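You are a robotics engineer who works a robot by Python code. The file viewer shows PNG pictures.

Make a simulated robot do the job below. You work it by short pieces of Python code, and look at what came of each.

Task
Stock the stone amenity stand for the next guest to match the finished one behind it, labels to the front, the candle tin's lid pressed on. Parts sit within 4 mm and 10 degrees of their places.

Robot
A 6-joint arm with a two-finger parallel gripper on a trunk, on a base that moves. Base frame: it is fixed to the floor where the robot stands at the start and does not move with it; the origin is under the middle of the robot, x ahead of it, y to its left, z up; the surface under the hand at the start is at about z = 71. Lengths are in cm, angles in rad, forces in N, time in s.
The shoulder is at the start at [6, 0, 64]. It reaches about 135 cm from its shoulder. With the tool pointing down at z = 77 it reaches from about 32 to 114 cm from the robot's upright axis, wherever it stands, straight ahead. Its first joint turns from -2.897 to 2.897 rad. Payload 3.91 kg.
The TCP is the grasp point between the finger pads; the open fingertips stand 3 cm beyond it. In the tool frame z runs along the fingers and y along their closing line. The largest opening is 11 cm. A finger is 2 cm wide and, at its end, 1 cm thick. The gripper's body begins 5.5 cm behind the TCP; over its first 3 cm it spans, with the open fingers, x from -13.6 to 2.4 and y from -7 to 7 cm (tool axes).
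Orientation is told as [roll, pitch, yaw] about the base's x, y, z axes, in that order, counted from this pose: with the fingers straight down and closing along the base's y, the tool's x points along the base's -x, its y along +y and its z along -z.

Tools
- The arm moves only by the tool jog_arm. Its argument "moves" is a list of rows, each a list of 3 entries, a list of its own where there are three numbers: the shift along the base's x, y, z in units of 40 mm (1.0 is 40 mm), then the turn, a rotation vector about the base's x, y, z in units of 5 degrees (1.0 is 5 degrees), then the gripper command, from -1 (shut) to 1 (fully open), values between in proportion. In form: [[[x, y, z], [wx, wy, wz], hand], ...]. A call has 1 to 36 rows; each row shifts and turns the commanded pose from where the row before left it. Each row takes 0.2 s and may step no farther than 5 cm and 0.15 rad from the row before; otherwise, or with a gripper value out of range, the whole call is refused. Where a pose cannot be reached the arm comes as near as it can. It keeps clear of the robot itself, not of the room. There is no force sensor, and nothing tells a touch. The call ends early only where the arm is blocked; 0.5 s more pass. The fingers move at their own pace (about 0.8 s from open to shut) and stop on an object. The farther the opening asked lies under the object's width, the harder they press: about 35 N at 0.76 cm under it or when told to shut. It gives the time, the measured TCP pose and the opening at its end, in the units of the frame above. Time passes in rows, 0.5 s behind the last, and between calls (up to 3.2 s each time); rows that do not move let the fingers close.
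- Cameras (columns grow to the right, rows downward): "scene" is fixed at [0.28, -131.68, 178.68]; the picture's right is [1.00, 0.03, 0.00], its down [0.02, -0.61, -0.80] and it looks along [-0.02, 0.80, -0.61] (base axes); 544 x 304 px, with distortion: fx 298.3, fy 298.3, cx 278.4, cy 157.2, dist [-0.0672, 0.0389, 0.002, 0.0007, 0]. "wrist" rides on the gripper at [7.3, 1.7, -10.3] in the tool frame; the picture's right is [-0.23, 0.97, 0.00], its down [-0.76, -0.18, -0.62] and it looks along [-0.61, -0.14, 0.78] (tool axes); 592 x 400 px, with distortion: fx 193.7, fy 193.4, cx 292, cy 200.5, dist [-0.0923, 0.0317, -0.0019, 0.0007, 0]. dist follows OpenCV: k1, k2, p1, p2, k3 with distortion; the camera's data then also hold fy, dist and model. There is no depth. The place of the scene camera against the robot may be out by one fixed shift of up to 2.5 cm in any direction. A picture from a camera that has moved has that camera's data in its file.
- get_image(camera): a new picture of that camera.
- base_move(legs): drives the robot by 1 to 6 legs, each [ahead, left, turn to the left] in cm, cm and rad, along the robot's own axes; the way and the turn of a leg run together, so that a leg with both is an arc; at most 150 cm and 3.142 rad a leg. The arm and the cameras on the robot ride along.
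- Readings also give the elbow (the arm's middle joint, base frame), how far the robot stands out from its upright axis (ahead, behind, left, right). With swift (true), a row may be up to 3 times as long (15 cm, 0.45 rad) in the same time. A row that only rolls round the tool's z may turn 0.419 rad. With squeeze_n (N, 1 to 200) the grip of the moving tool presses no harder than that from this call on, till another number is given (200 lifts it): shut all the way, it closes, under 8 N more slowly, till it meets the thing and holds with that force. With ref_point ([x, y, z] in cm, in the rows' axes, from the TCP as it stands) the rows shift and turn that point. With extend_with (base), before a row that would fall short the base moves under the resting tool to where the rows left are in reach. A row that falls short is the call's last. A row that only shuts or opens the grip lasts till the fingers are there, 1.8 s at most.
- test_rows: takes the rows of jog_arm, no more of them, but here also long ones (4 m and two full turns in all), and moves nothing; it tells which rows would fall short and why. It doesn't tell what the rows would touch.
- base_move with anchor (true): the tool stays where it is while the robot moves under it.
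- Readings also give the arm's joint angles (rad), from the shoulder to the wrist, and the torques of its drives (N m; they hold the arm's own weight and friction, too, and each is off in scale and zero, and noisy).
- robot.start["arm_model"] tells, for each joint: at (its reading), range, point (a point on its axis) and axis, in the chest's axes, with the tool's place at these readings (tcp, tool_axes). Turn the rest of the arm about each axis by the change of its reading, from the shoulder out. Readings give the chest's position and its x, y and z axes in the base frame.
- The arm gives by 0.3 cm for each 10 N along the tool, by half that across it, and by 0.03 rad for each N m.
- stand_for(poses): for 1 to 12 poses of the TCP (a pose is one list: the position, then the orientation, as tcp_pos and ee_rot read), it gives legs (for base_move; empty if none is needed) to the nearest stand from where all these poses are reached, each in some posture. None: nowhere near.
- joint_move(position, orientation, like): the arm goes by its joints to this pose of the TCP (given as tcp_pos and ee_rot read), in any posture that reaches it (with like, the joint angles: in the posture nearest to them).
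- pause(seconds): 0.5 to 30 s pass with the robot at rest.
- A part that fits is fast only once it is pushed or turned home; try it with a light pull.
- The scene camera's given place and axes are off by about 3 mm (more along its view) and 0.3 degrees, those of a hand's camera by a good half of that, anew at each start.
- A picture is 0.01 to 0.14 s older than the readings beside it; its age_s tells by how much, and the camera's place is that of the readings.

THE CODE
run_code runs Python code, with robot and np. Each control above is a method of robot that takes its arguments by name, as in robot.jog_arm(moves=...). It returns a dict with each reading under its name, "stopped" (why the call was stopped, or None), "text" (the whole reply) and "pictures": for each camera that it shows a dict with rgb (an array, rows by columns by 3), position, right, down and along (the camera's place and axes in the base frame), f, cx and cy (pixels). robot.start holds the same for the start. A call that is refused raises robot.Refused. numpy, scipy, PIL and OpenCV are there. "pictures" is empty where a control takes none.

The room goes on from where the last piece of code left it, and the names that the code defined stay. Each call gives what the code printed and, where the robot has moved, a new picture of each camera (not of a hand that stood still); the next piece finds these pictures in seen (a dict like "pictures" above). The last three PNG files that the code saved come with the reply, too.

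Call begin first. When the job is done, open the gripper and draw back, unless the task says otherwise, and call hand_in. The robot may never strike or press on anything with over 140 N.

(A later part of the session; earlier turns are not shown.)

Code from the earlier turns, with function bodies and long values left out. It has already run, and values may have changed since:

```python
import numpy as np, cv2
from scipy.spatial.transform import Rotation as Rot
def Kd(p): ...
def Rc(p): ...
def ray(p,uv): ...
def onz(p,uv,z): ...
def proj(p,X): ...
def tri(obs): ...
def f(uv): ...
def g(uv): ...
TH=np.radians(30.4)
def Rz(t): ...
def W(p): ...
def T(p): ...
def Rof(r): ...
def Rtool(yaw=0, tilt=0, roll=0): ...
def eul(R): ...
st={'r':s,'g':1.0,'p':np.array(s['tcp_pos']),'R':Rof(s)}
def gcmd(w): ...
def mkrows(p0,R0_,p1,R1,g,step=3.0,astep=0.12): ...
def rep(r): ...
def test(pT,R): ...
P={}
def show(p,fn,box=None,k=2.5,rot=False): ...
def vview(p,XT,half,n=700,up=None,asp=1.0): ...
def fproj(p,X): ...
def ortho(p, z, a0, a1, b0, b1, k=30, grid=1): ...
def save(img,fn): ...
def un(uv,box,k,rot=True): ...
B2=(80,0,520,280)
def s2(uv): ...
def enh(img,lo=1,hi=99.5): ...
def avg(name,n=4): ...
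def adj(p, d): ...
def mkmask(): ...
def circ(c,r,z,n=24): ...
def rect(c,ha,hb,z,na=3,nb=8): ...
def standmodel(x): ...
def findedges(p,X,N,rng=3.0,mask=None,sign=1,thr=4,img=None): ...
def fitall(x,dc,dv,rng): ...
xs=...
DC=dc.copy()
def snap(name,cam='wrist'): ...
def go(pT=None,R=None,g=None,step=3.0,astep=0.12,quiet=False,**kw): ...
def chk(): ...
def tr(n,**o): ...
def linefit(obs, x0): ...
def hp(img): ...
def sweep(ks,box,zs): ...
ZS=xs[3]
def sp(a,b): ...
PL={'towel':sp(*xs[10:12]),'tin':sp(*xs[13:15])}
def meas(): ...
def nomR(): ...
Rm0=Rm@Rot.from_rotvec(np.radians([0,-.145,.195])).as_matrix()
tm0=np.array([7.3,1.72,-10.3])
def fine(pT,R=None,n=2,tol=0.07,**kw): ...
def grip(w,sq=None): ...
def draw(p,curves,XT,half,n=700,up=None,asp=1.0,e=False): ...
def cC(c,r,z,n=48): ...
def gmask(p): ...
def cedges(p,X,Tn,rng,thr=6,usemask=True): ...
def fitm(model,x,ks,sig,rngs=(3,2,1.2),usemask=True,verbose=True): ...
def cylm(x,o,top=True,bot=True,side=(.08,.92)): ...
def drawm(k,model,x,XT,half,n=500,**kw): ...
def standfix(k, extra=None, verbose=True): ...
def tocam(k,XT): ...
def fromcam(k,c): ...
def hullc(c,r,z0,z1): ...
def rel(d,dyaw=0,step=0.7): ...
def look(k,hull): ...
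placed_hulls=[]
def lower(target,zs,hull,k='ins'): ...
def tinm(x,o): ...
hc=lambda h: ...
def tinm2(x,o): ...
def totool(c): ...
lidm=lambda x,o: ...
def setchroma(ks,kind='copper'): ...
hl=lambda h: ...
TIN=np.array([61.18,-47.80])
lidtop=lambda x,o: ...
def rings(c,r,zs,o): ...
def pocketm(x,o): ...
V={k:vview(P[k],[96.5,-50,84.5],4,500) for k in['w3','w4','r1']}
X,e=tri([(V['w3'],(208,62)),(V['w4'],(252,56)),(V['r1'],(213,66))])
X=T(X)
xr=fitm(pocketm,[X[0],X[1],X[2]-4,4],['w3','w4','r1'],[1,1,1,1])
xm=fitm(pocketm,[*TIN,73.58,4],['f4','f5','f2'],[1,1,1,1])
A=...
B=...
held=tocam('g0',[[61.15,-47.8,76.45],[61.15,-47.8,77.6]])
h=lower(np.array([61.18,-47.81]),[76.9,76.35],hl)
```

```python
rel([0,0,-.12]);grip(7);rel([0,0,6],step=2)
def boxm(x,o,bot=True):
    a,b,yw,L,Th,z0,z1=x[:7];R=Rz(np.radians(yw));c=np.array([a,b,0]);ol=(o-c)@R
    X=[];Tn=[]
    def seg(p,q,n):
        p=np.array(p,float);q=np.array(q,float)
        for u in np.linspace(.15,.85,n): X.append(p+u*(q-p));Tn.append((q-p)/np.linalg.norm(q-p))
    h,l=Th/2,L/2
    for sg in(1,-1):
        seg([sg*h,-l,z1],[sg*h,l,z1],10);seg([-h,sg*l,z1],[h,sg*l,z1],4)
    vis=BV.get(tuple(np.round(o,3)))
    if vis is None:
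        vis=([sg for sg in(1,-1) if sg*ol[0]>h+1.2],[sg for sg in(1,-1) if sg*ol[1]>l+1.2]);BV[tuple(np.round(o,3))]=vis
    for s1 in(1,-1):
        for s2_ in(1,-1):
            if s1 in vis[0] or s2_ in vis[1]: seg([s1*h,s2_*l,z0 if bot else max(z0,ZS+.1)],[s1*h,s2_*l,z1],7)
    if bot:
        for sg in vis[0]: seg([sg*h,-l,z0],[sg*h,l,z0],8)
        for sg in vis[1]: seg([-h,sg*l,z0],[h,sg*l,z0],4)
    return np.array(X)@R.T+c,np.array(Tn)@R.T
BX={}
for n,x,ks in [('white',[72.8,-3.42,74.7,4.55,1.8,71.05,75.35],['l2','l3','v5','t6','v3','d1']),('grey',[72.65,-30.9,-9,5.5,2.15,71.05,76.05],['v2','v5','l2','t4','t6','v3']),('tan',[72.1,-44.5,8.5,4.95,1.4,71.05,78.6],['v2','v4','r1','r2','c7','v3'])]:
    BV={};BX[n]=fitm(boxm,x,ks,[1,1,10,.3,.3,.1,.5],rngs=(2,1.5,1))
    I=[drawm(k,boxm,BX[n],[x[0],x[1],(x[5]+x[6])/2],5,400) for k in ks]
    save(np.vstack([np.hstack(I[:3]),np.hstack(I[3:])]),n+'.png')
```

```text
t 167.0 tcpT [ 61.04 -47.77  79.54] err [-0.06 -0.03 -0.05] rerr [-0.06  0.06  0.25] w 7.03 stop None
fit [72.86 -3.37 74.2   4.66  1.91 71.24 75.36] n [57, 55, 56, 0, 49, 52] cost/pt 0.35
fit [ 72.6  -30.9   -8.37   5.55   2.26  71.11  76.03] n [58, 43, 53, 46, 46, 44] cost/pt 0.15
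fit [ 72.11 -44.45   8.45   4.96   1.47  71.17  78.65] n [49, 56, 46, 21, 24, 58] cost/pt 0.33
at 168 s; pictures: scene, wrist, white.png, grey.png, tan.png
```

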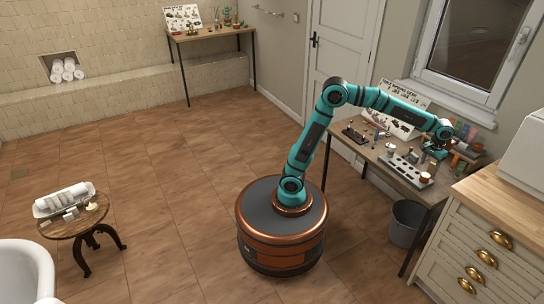

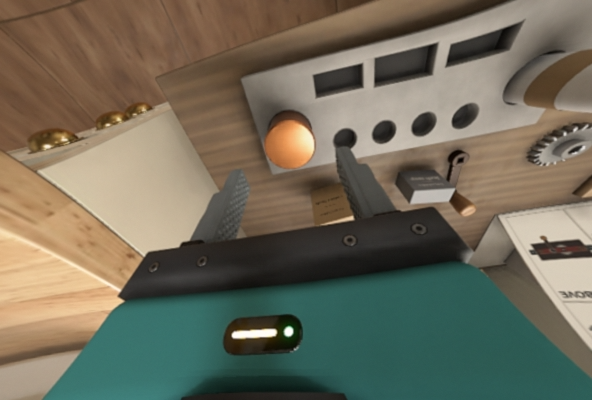

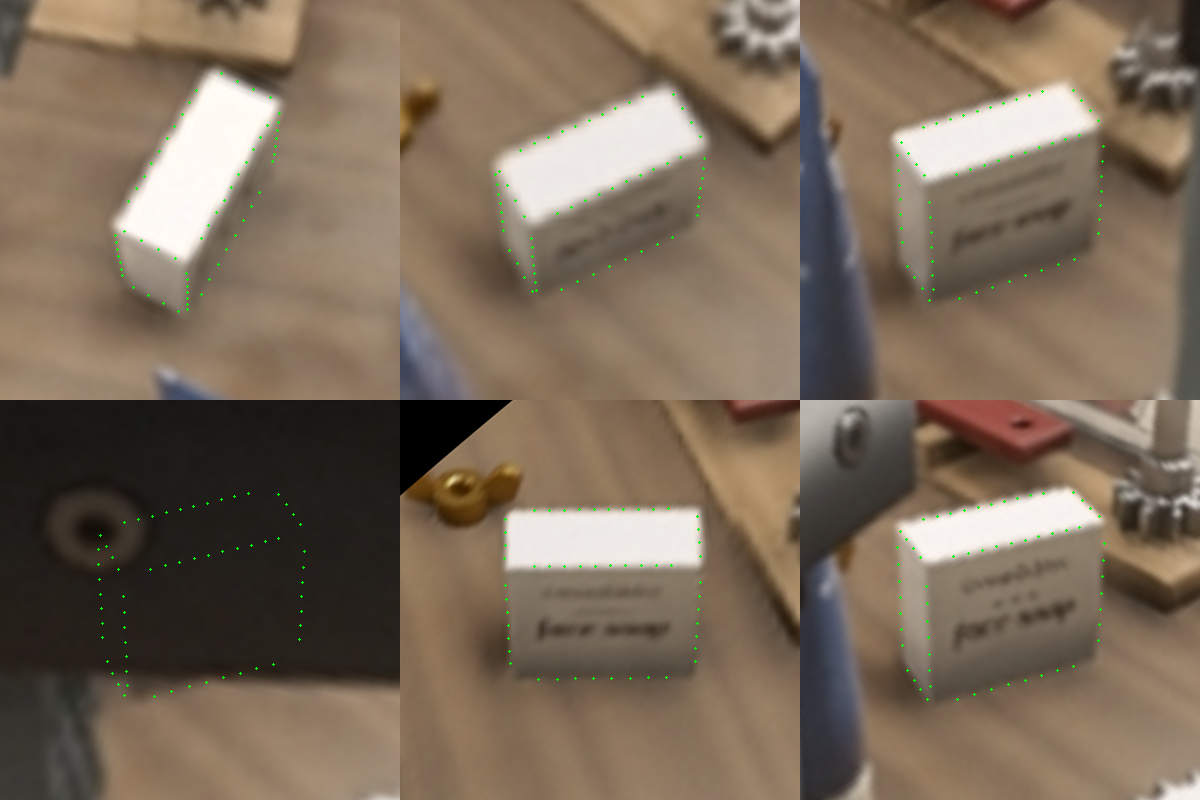

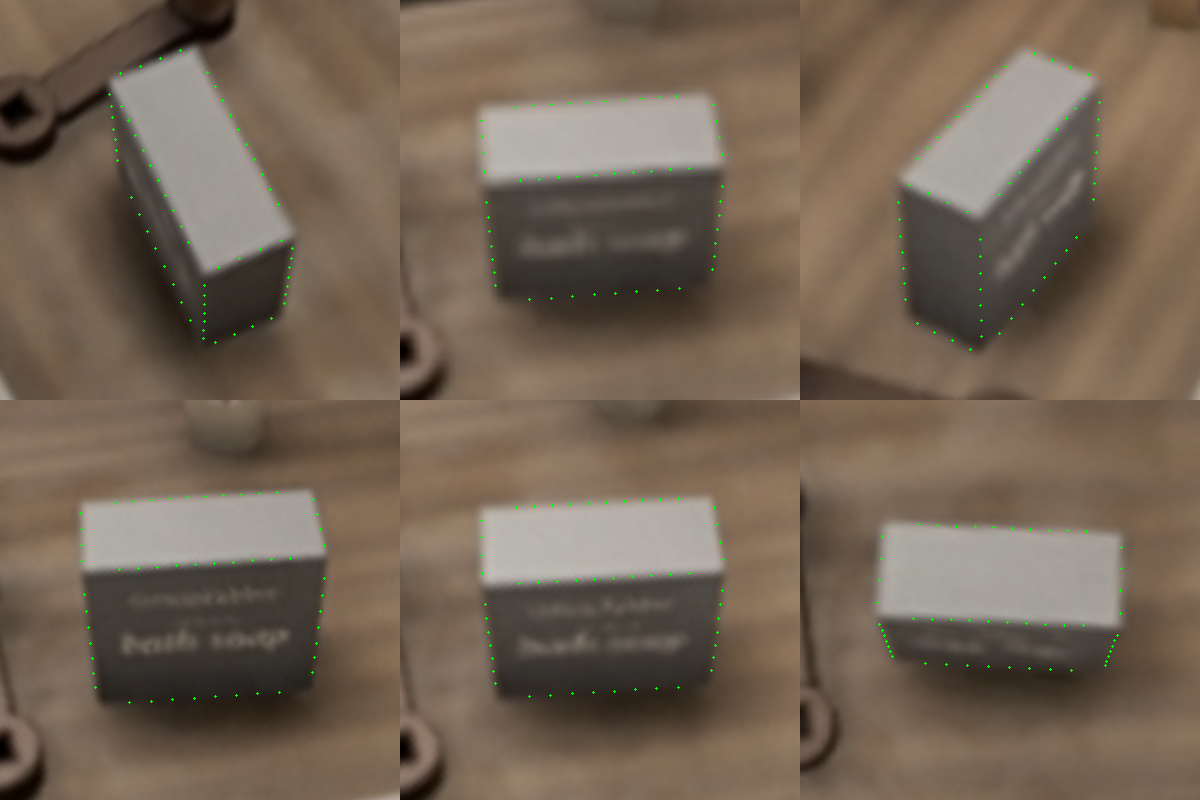

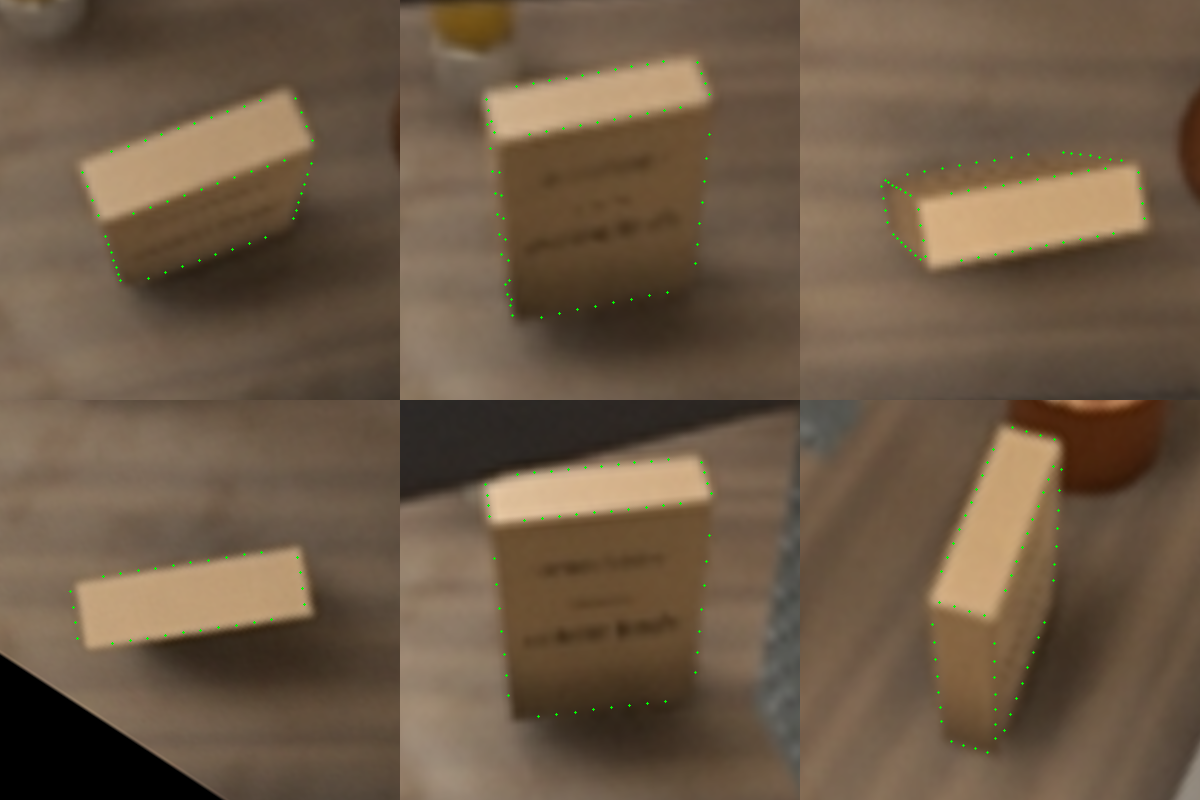

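```python
X,e=tri([(P['s'],un((430,212),(370,70,510,200),7,False)),(P['w2'],un((412,372),B2,3.4))]);print('poster top',T(X),e)
tr('poster mid',w2=(290,605),l2=(590,100)) 
def boxhull(x,m=0.15):
    R=Rz(np.radians(x[2]));return np.array([[s1*(x[4]/2+m),s2_*(x[3]/2+m),z] for s1 in(1,-1) for s2_ in(1,-1) for z in(x[5],x[6]+m)])@R.T+[x[0],x[1],0]
x=BX['white']
go([64,-40,91],quiet=True,g=gcmd(4.4))
go([x[0],x[1],91],Rtool(x[2]-90,0),quiet=True)
fine([x[0],x[1],81.5],step=2)
snap('h1');BV={};x1=fitm(boxm,x,['h1'],[1,1,10,.03,.03,.03,.03])
save(drawm('h1',boxm,x1,[x[0],x[1],74],7,900),'a.png')
show(snap('sx','scene'),'c.png',box=(340,70,480,200),k=7)
```

```text
poster top [103.38 -10.54  93.25] [array([0.7, 1. ]), array([2.9, 1.1])]
poster mid [90.16 -4.71 81.41] 5.7
t 176.6 at [72.88 -3.39 81.56] err [ 0.02 -0.02  0.06] rerr [ 0.04 -0.01 -0.  ] w 4.36 it 1
fit [72.89 -3.2  74.3   4.66  1.88 71.23 75.36] n [46] cost/pt 0.17
at 177 s; pictures: scene, wrist, a.png, c.png
```

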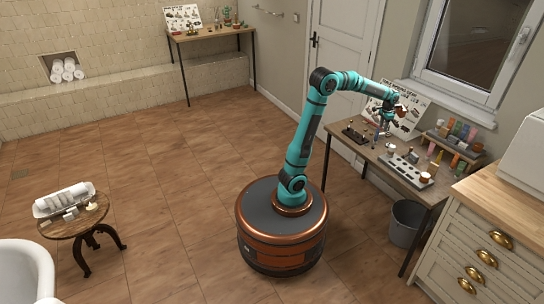

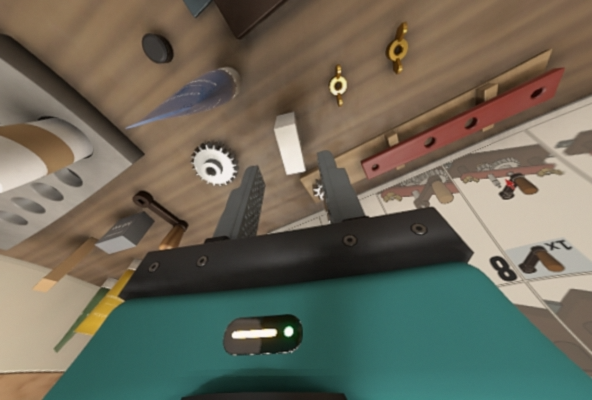

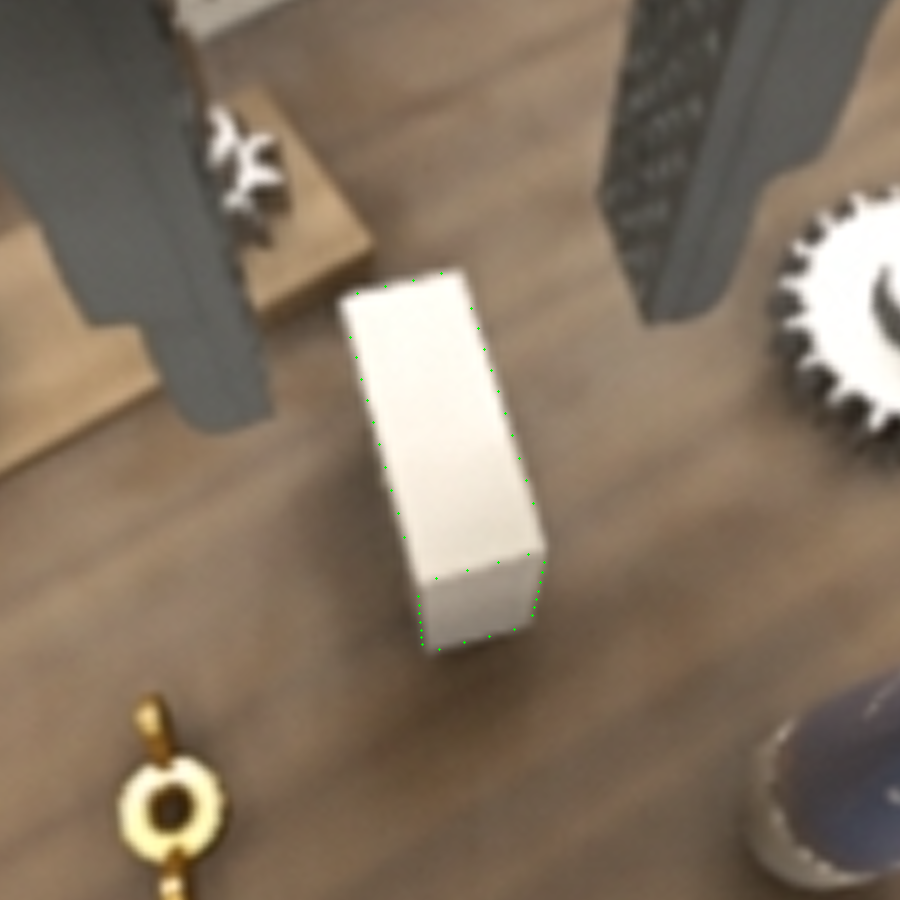

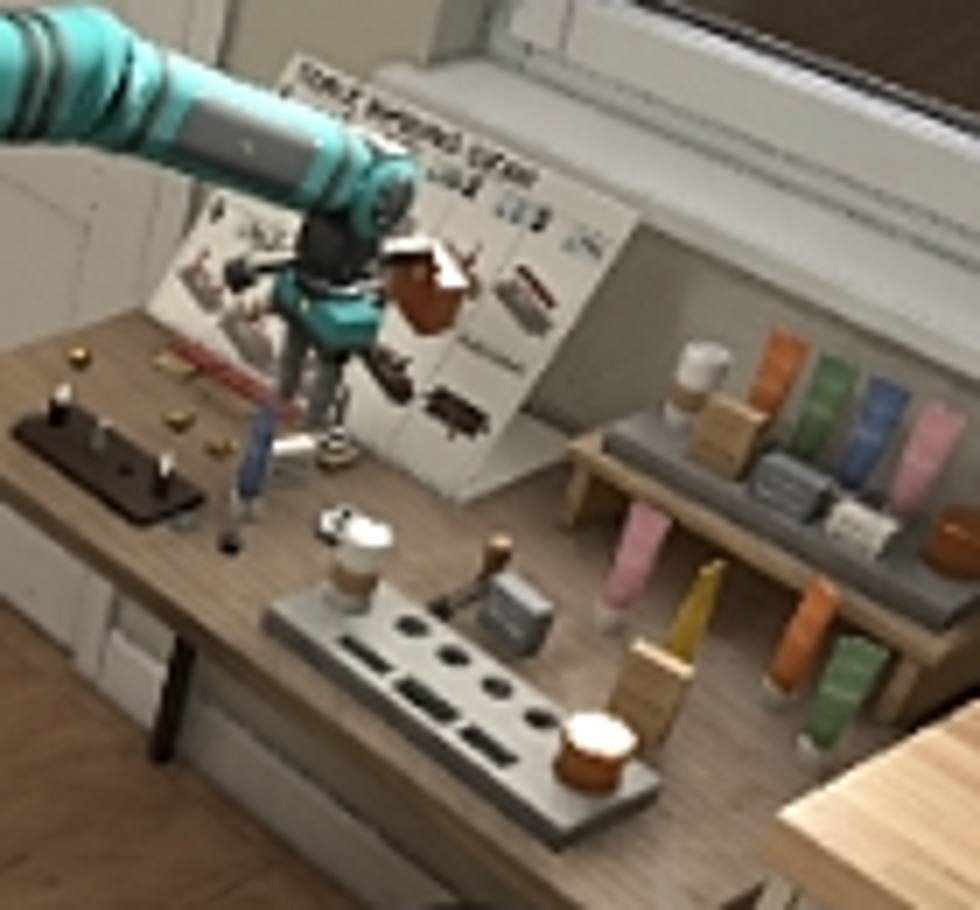

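```python
def tcp_from_cam(k):
    p=P[k];dR=Rot.from_rotvec(np.radians(DC[3:])).as_matrix();Rt=Rc(p).T@(Rm0@dR.T)
    return T(p['position']-Rt@(tm0+DC[:3])),Rt
def pickbox(x,ztcp,yaw,sq=14):
    global BV,held,hx
    fine([x[0],x[1],ztcp+.3],Rtool(yaw,0),step=1.2,n=1)
    for i in range(2):
        snap('pk');BV={};x=fitm(boxm,x,['pk'],[1,1,10,.03,.03,.03,.03],rngs=(3,1.5,1))
        tc,Rt=tcp_from_cam('pk');d=np.r_[x[:2]-tc[:2],ztcp-tc[2]];print('box-tcp',d,'yaw',x[2],np.degrees(eul(Rt)[2]-TH))
        if i==0: rel(d*[.8,.8,1])
    grip(0,sq)
    snap('pk2');BV={};x=fitm(boxm,x,['pk2'],[1,1,10,.02,.02,.02,.02],rngs=(3,1.5,1))
    R=Rz(np.radians(x[2]))
    held=tocam('pk2',[[x[0],x[1],x[5]],[x[0],x[1],x[6]],np.array([x[0],x[1],x[5]])+R@[10,0,0]]);hx=x.copy()
    print('in tool',totool(held))
    return x
def heldx(h):
    v=h[2]-h[0];return np.array([h[0,0],h[0,1],np.degrees(np.arctan2(v[1],v[0])),hx[3],hx[4],h[0,2],h[1,2]])
x3=pickbox(x1,76.5,x1[2]-90)
save(drawm('pk2',boxm,x3,[x3[0],x3[1],74],5,800),'a.png')
```

```text
t 178.2 at [72.8  -3.16 76.74] err [-0.09  0.04 -0.06] rerr [ 0.01 -0.01 -0.12] w 4.36 it 1
fit [72.95 -3.21 74.17  4.65  1.84 71.24 75.35] n [46] cost/pt 0.24
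box-tcp [ 0.07 -0.09 -0.26] yaw 74.16935887308547 -15.8055922673087
fit [72.81 -3.19 74.35  4.63  1.82 71.25 75.33] n [45] cost/pt 0.19
box-tcp [-0.08  0.04 -0.03] yaw 74.35178418318472 -15.882189118190492
t 181.1 tcpT [72.82 -3.24 76.75] err [-0.12  0.03  0.21] rerr [0.13 0.02 0.14] w 1.87 stop None
fit [72.69 -3.06 74.67  4.64  1.81 71.25 75.33] n [24] cost/pt 0.17
in tool [[ 0.06  0.03  5.39]
 [ 0.06  0.03  1.31]
 [ 0.1  10.03  5.41]]
at 181 s; pictures: scene, wrist, a.png
```

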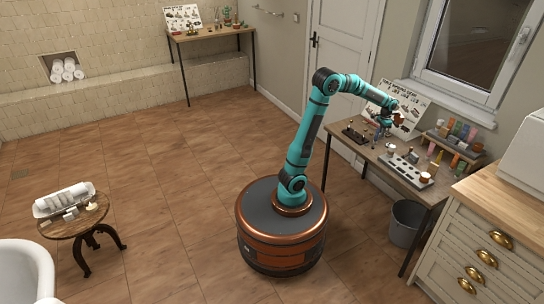

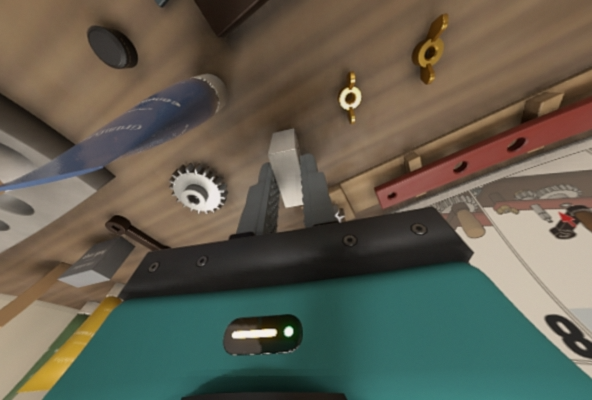

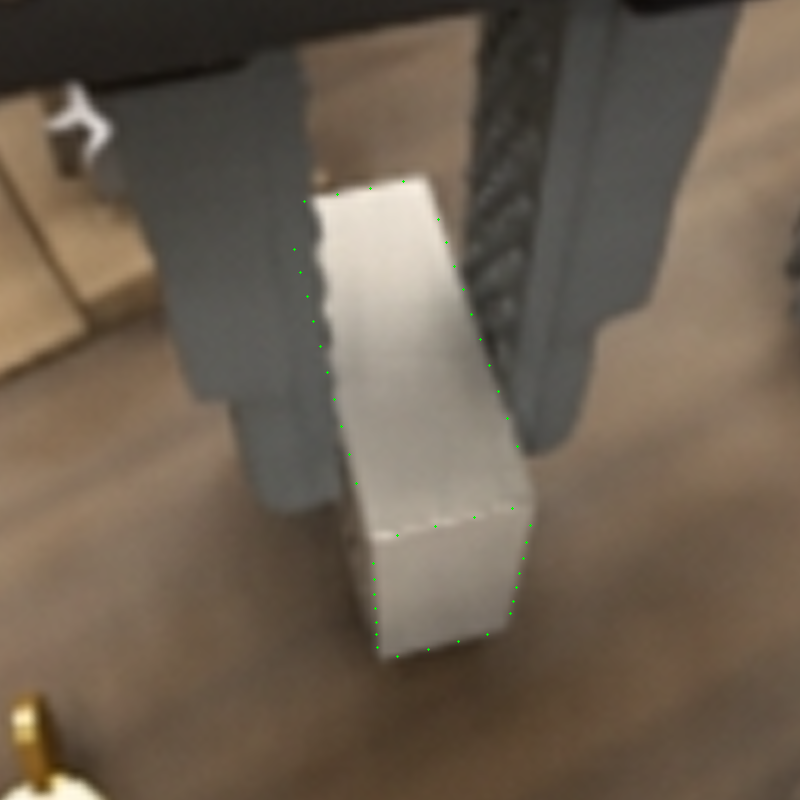

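```python
hb=lambda h:boxhull(heldx(h),.2)
def overslot(name,yaw):
    global BV,held
    zb=totool(held)[0,2]
    fine([*PL[name],74.6+zb],Rtool(yaw,0),step=1.5,n=1)
    h=look('ov',hb);x=heldx(h);BV={}
    x2=fitm(boxm,x,['ov'],[1,1,10,.01,.01,.01,.01],rngs=(2,1.2));print('pred',x,'target',PL[name],st['r']['grip_width'])
    dy=xs[2]-x[2]
    if abs(dy)>.3: rel([0,0,0],dy)
    save(draw(P['ov'],[boxm(x,T(P['ov']['position']))[0],T(standmodel(xs)[0])],[*PL[name],75.5],6,900),'a.png')
    return np.abs(x2[:2]-x[:2]).max()
rel([0,0,1.2],step=.6);go([72.9,-3.2,92],step=2.5,quiet=True)
go([*PL['white'],91],Rtool(-90,0),quiet=True)
overslot('white',-90)
```

```text
t 190.3 at [ 56.93 -41.69  79.91] err [-0.11  0.08 -0.08] rerr [ 0.04 -0.19  0.17] w 1.83 it 1
fit [ 56.94 -41.64  -0.81   4.64   1.81  74.6   78.68] n [17] cost/pt 0.12
pred [ 56.95 -41.65   0.26   4.64   1.81  74.6   78.68] target [ 57.04 -41.78] 1.83
at 191 s; pictures: scene, wrist, a.png
```

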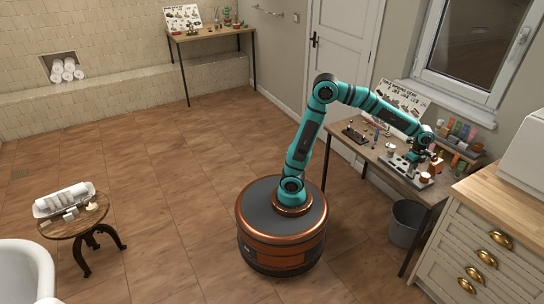

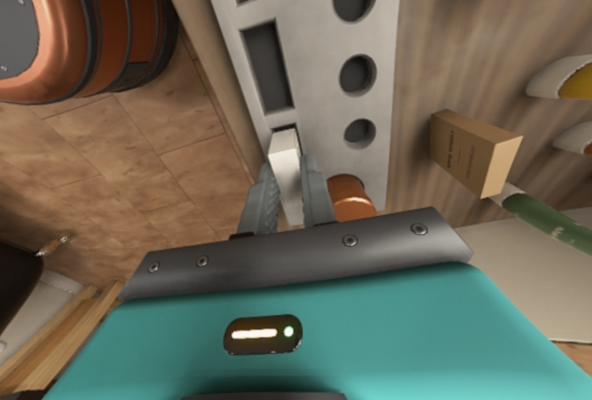

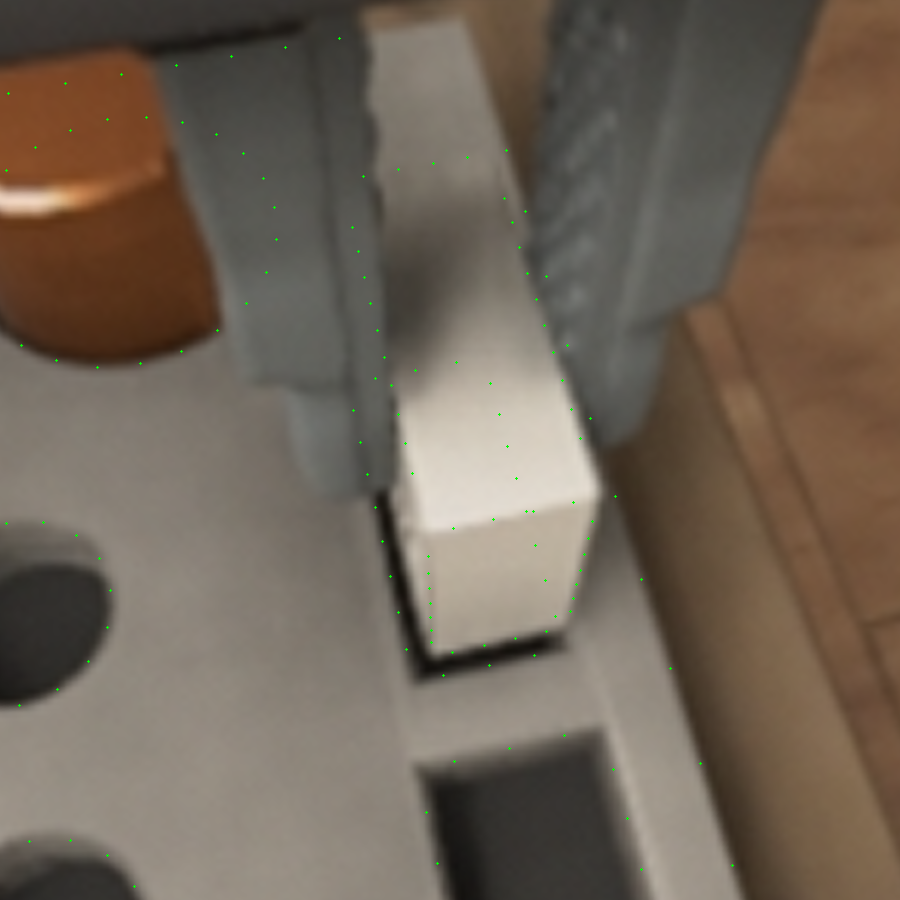

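```python
def insert(target,zv,hull,k='ins'):
    # zv: the part's seen bottom when it stood on the table
    dz=zv-71.05
    h=look(k,hull)
    def pr(tag): print(tag,'off',h[0,:2]-target,'z %.2f'%(h[0,2]-dz),'top',h[1,:2]-target,'w',st['r']['grip_width'],'tq',st['r']['joint torques'][:6])
    for i in range(4):
        d=np.r_[target-h[0,:2],73.95+dz-h[0,2]]
        if i>0 and np.abs(d[:2]).max()<0.06 and abs(d[2])<.2: break
        rel(d*[.85,.85,1]);h=look(k,hull);pr('hover')
    for z in(73.3,72.7,72.1):
        d=np.r_[(target-h[0,:2])*.6,max(z+dz-h[0,2],-.8)]
        rel(d,step=.4);h=look(k,hull);pr('in')
        if h[0,2]-dz>z+.35: print('HIGH');break
    return h
h=insert(PL['white'],x3[5],hb)
save(draw(P['ins'],[boxm(heldx(h),T(P['ins']['position']))[0],T(standmodel(xs)[0])],[*PL['white'],74.5],6,900),'a.png')
```

```text
hover off [0.07 0.07] z 73.85 top [0.08 0.09] w 1.83 tq [-0.31, -33.05, -1.6, -17.58, -0.13, -0.24]
hover off [0.07 0.01] z 73.97 top [0.08 0.04] w 1.83 tq [-0.33, -33.44, -1.12, -17.34, -0.23, -0.06]
hover off [-0.02  0.02] z 74.04 top [-0.    0.04] w 1.83 tq [-1.18, -32.37, -0.82, -16.88, -0.38, -0.16]
in off [-0.07 -0.03] z 73.35 top [-0.06 -0.01] w 1.83 tq [-0.45, -32.61, -1.14, -16.98, -0.42, -0.4]
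in off [-0.09  0.02] z 72.68 top [-0.08  0.04] w 1.83 tq [-0.96, -32.49, -0.66, -17.28, -0.22, -0.09]
in off [-0.01 -0.03] z 72.22 top [ 0.01 -0.02] w 1.83 tq [-0.49, -31.73, -0.98, -16.32, -0.64, -0.34]
at 196 s; pictures: scene, wrist, a.png
```

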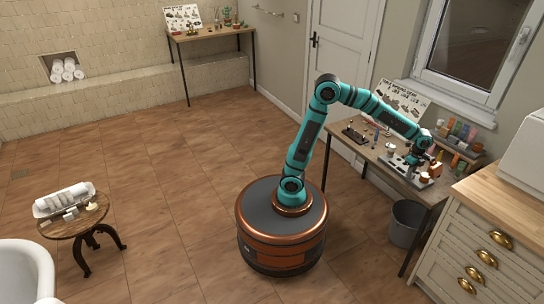

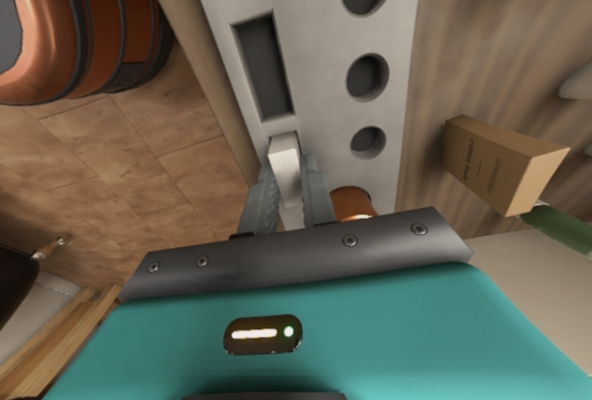

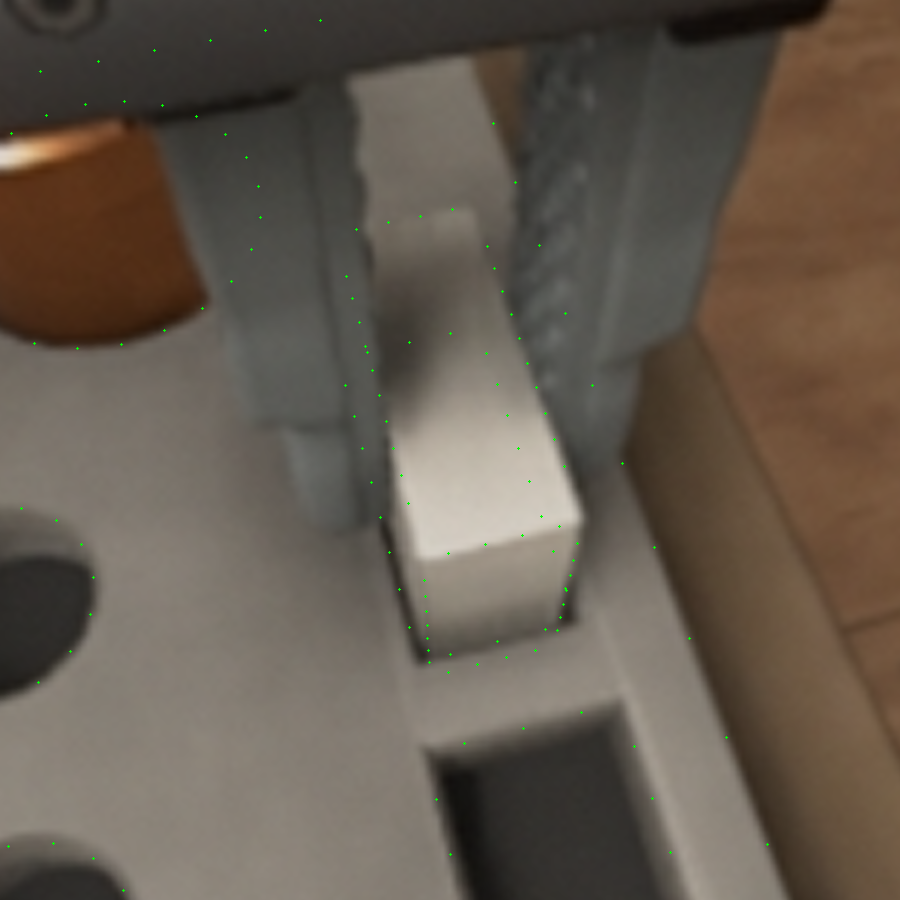

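```python
rel([0,0,-.15]);grip(4.2);rel([0,0,3],step=1);rel([0,0,4],step=2)
placed_hulls.append(boxhull([*PL['white'],0,4.64,1.85,73,76.4]))
x=BX['grey']
go([64,-36,89],Rtool(x[2]-90,0),g=gcmd(4.6),quiet=True)
go([x[0],x[1],87],quiet=True)
fine([x[0],x[1],82],step=2,n=1)
snap('h2');BV={};x1=fitm(boxm,x,['h2'],[1,1,10,.03,.03,.03,.03])
save(np.hstack([drawm('h2',boxm,x1,[x[0],x[1],74],7,700),ortho(P['h2'],83.3,76,86,-40,-28,k=70)]),'a.png')
```

```text
t 197.2 tcpT [ 56.98 -41.93  77.42] err [-0.04 -0.05 -0.05] rerr [-0.17  0.23  0.04] w 4.22 stop None
t 204.4 at [ 72.5  -30.84  82.01] err [-0.11  0.06  0.01] rerr [-0.15  0.15  0.03] w 4.63 it 1
fit [ 72.59 -30.78  -9.06   5.54   2.26  71.11  76.03] n [41] cost/pt 0.15
at 204 s; pictures: scene, wrist, a.png
```

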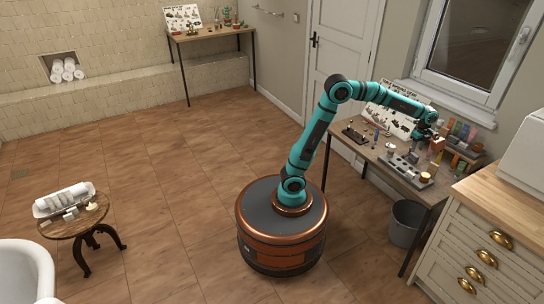

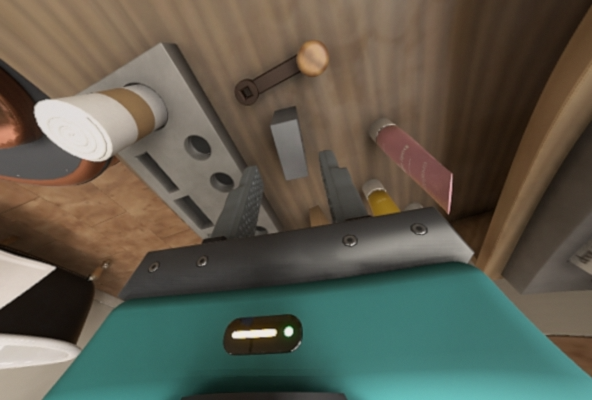

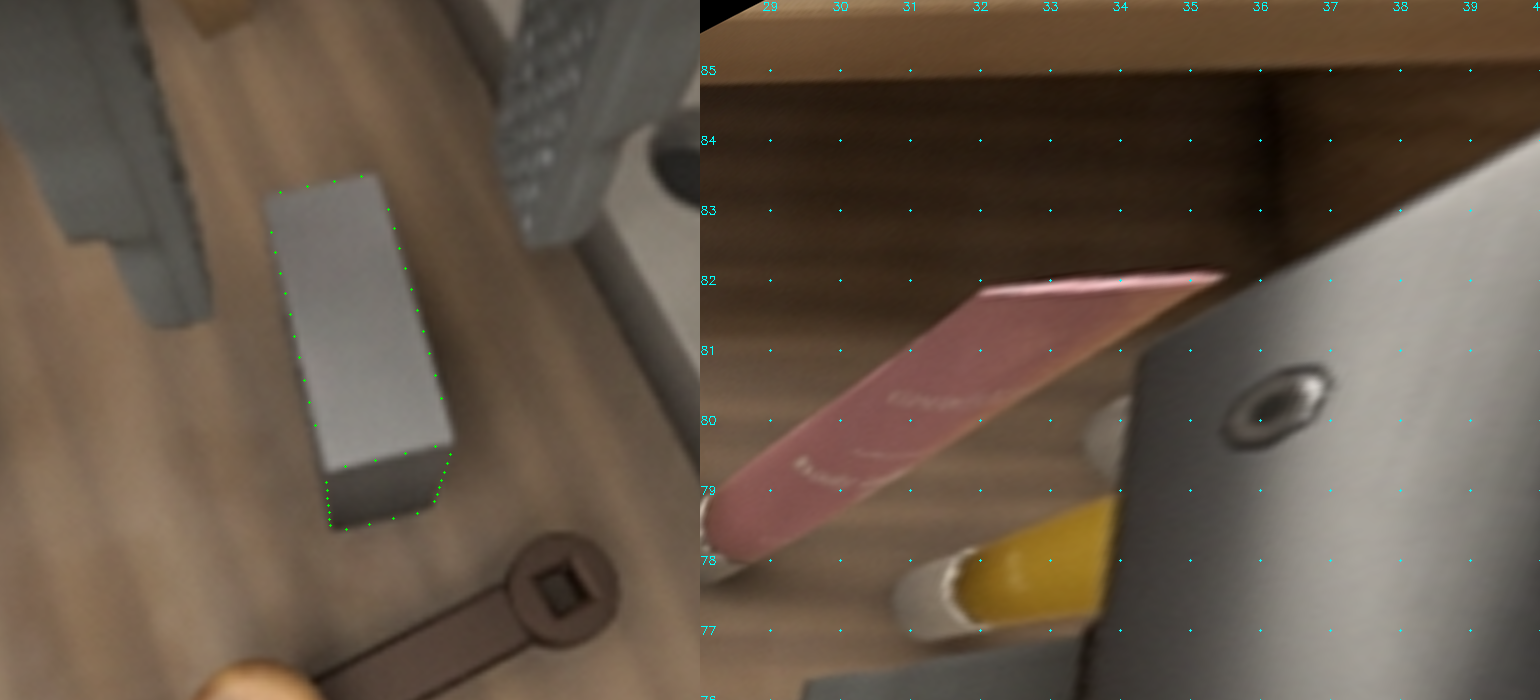

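```python
x3=pickbox(x1,77.3,-98.7)
save(drawm('pk2',boxm,x3,[x3[0],x3[1],74],5,600),'b.png')
rel([0,0,1.2],step=.6);go([x3[0],x3[1],86],step=2.5,quiet=True)
go([*PL['grey'],86],Rtool(-90,0),quiet=True)
print(overslot('grey',-90))
```

```text
t 206.3 at [ 72.58 -30.64  77.59] err [-0.01  0.14 -0.01] rerr [ 0.18 -0.05 -0.07] w 4.63 it 1
fit [ 72.76 -30.84  -8.22   5.56   2.25  71.11  76.03] n [38] cost/pt 0.29
box-tcp [ 0.08 -0.23 -0.26] yaw -8.219096593161128 -98.77891445636298
fit [ 72.65 -31.02  -8.67   5.56   2.24  71.11  76.03] n [36] cost/pt 0.24
box-tcp [ 0.01  0.02 -0.05] yaw -8.674572854908043 -98.69806260056393
t 209.1 tcpT [ 72.61 -30.98  77.35] err [-0.04 -0.01  0.01] rerr [-0.1   0.13  0.  ] w 2.24 stop None
fit [ 72.7  -30.72  -9.3    5.56   2.25  71.12  76.02] n [20] cost/pt 0.23
in tool [[ 0.07  0.03  6.15]
 [ 0.05  0.02  1.24]
 [-0.02 10.03  6.14]]
t 214.8 at [ 57.18 -35.29  80.7 ] err [ 0.13  0.01 -0.05] rerr [-0.05  0.28  0.26] w 2.24 it 1
fit [ 57.22 -35.22   0.52   5.56   2.25  74.56  79.46] n [19] cost/pt 0.32
pred [ 57.15 -35.23  -0.34   5.56   2.25  74.56  79.46] target [ 57.06 -35.3 ] 2.24
0.07154799958188107
at 215 s; pictures: scene, wrist, b.png, a.png
```

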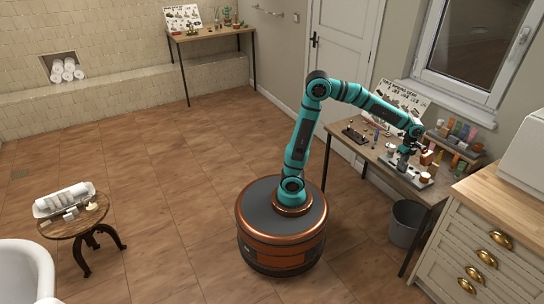

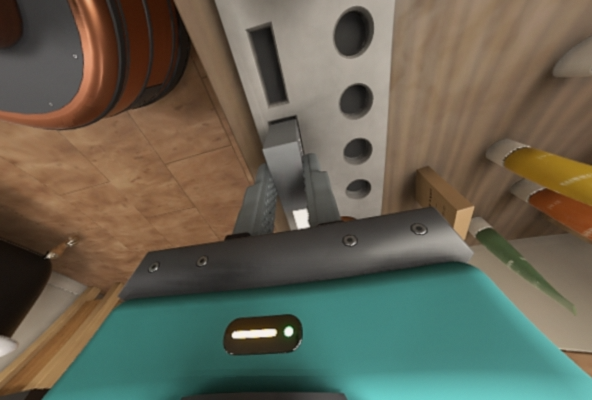

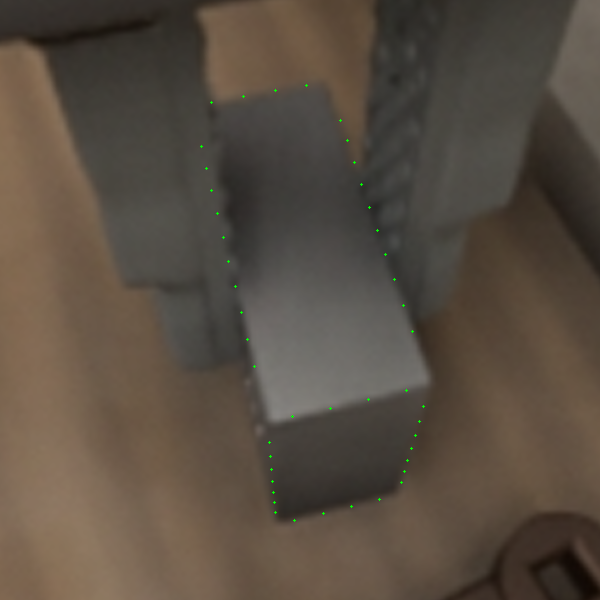

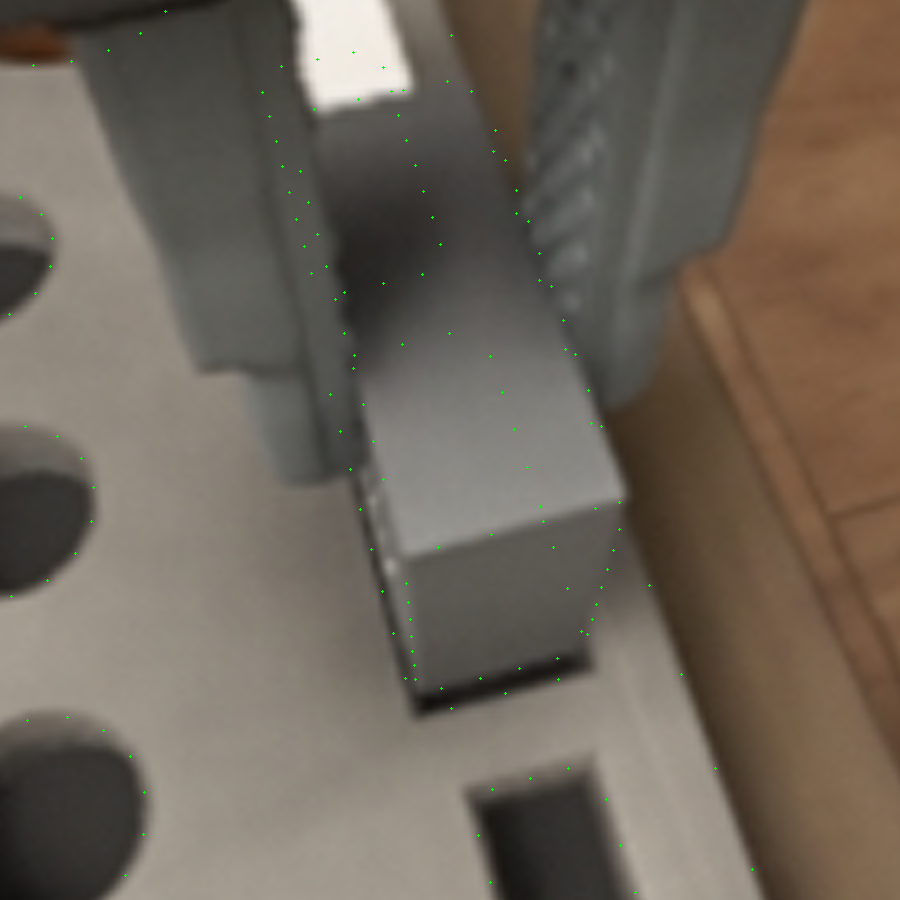

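```python
h=insert(PL['grey'],x3[5],hb)
save(draw(P['ins'],[boxm(heldx(h),T(P['ins']['position']))[0],T(standmodel(xs)[0])],[*PL['grey'],74.5],6,800),'a.png')
```

```text
hover off [0.08 0.1 ] z 74.00 top [0.1  0.09] w 2.24 tq [-0.43, -28.84, -1.48, -17.8, -0.36, -0.2]
hover off [ 0.07 -0.05] z 74.00 top [ 0.09 -0.05] w 2.24 tq [-0.75, -28.98, -0.58, -17.19, -0.22, -0.17]
hover off [ 0.04 -0.1 ] z 73.96 top [ 0.06 -0.11] w 2.24 tq [-2.03, -29.08, -0.77, -16.94, -0.35, -0.2]
hover off [-0.01  0.  ] z 73.91 top [0.01 0.  ] w 2.24 tq [-1.33, -29.09, -0.38, -16.98, -0.41, -0.31]
in off [0.02 0.07] z 73.42 top [0.06 0.06] w 2.24 tq [-2.22, -29.55, -1.37, -17.36, -0.25, -0.3]
in off [-0.02  0.07] z 72.64 top [-0.    0.07] w 2.24 tq [-1.68, -29.92, -1.55, -16.86, -0.44, -0.15]
in off [-0.04  0.06] z 72.28 top [-0.01  0.05] w 2.24 tq [-0.84, -28.56, -0.93, -15.93, -0.47, -0.22]
at 219 s; pictures: scene, wrist, a.png
```

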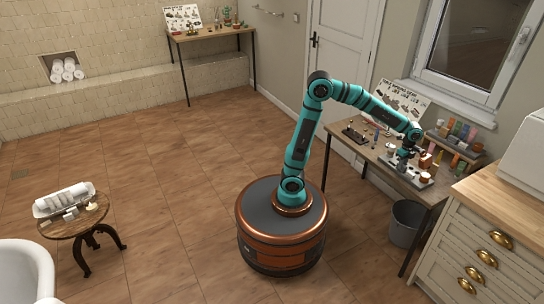

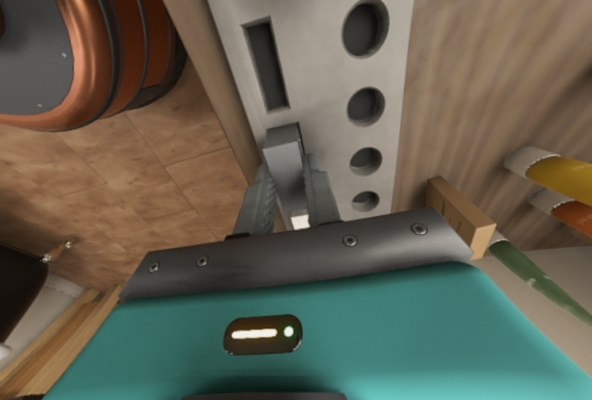

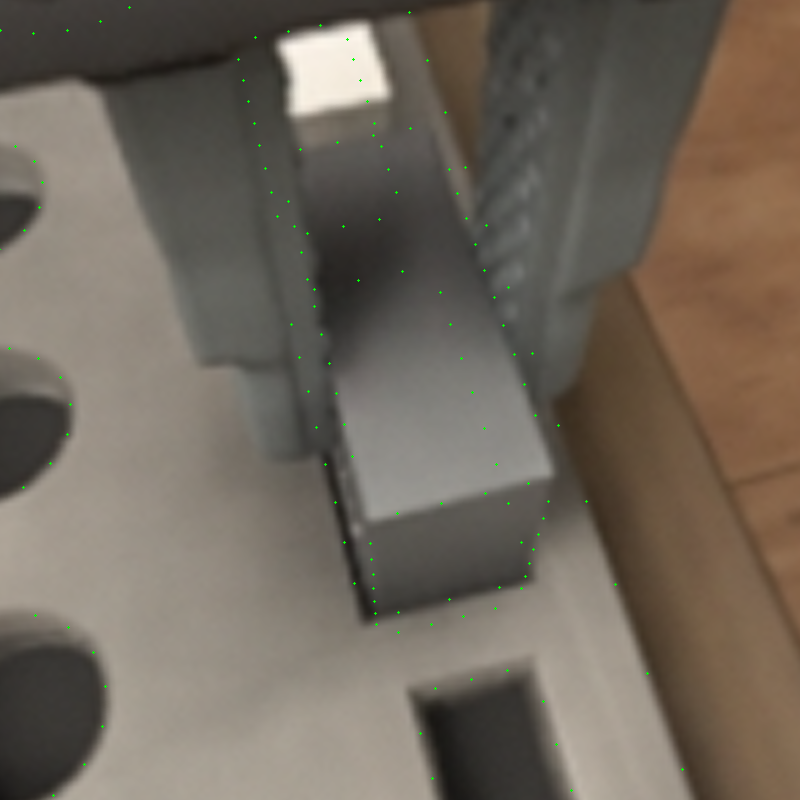

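```python
rel([0,0,-.18]);grip(4.4);rel([0,0,3],step=1);rel([0,0,4],step=2)
placed_hulls.append(boxhull([*PL['grey'],0,5.56,2.25,73,77.1]))
x=BX['tan']
go([62,-40,89],Rtool(x[2]-90,0),g=gcmd(3.8),quiet=True)
go([x[0],x[1],88],quiet=True)
fine([x[0],x[1],84],step=2,n=1)
snap('h3');BV={};x1=fitm(boxm,x,['h3'],[1,1,10,.03,.03,.03,.03])
assert np.abs(x1[:2]-x[:2]).max()<.3
x3=pickbox(x1,79.3,x[2]-90)
save(drawm('pk2',boxm,x3,[x3[0],x3[1],76],5,600),'b.png')
rel([0,0,1.2],step=.6);go([x3[0],x3[1],89],step=2.5,quiet=True)
go([64,-36,89],Rtool(-90,0),quiet=True)
go([*PL['tan'],88],Rtool(-90,0),quiet=True)
print(overslot('tan',-90))
```

```text
t 220.8 tcpT [ 57.03 -35.42  78.01] err [ 0.2  -0.01 -0.03] rerr [0.17 0.11 0.24] w 4.46 stop None
t 227.6 at [ 72.23 -44.49  84.04] err [ 0.12 -0.04  0.04] rerr [0.15 0.09 0.01] w 3.81 it 1
fit [ 72.1  -44.44   8.14   4.96   1.47  71.17  78.65] n [51] cost/pt 0.19
t 229.5 at [ 72.21 -44.43  79.69] err [0.11 0.01 0.09] rerr [ 0.14  0.05 -0.02] w 3.81 it 1
fit [ 72.15 -44.41   8.18   4.98   1.46  71.18  78.66] n [55] cost/pt 0.22
box-tcp [-0.07 -0.03 -0.37] yaw 8.183089120886804 -81.58895261632998
fit [ 72.04 -44.41   8.12   4.99   1.46  71.18  78.66] n [42] cost/pt 0.21
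box-tcp [-0.04  0.08 -0.05] yaw 8.12412685832533 -81.52532145075347
t 232.1 tcpT [ 72.09 -44.54  79.31] err [ 0.05 -0.08  0.08] rerr [ 0.18 -0.03 -0.01] w 1.42 stop None
fit [ 72.19 -44.32   6.63   4.99   1.46  71.18  78.65] n [26] cost/pt 0.13
in tool [[ 0.12 -0.03  8.04]
 [ 0.13 -0.03  0.57]
 [-0.21  9.96  8.04]]
t 239.1 at [ 57.22 -28.57  82.5 ] err [ 0.15 -0.   -0.14] rerr [-0.32 -0.14  0.17] w 1.42 it 1
fit [ 57.24 -28.44   1.15   4.99   1.45  74.55  82.02] n [20] cost/pt 0.30
pred [ 57.16 -28.46  -1.69   4.99   1.46  74.55  82.02] target [ 57.07 -28.57] 1.42
0.07254602616679051
at 240 s; pictures: scene, wrist, b.png, a.png
```

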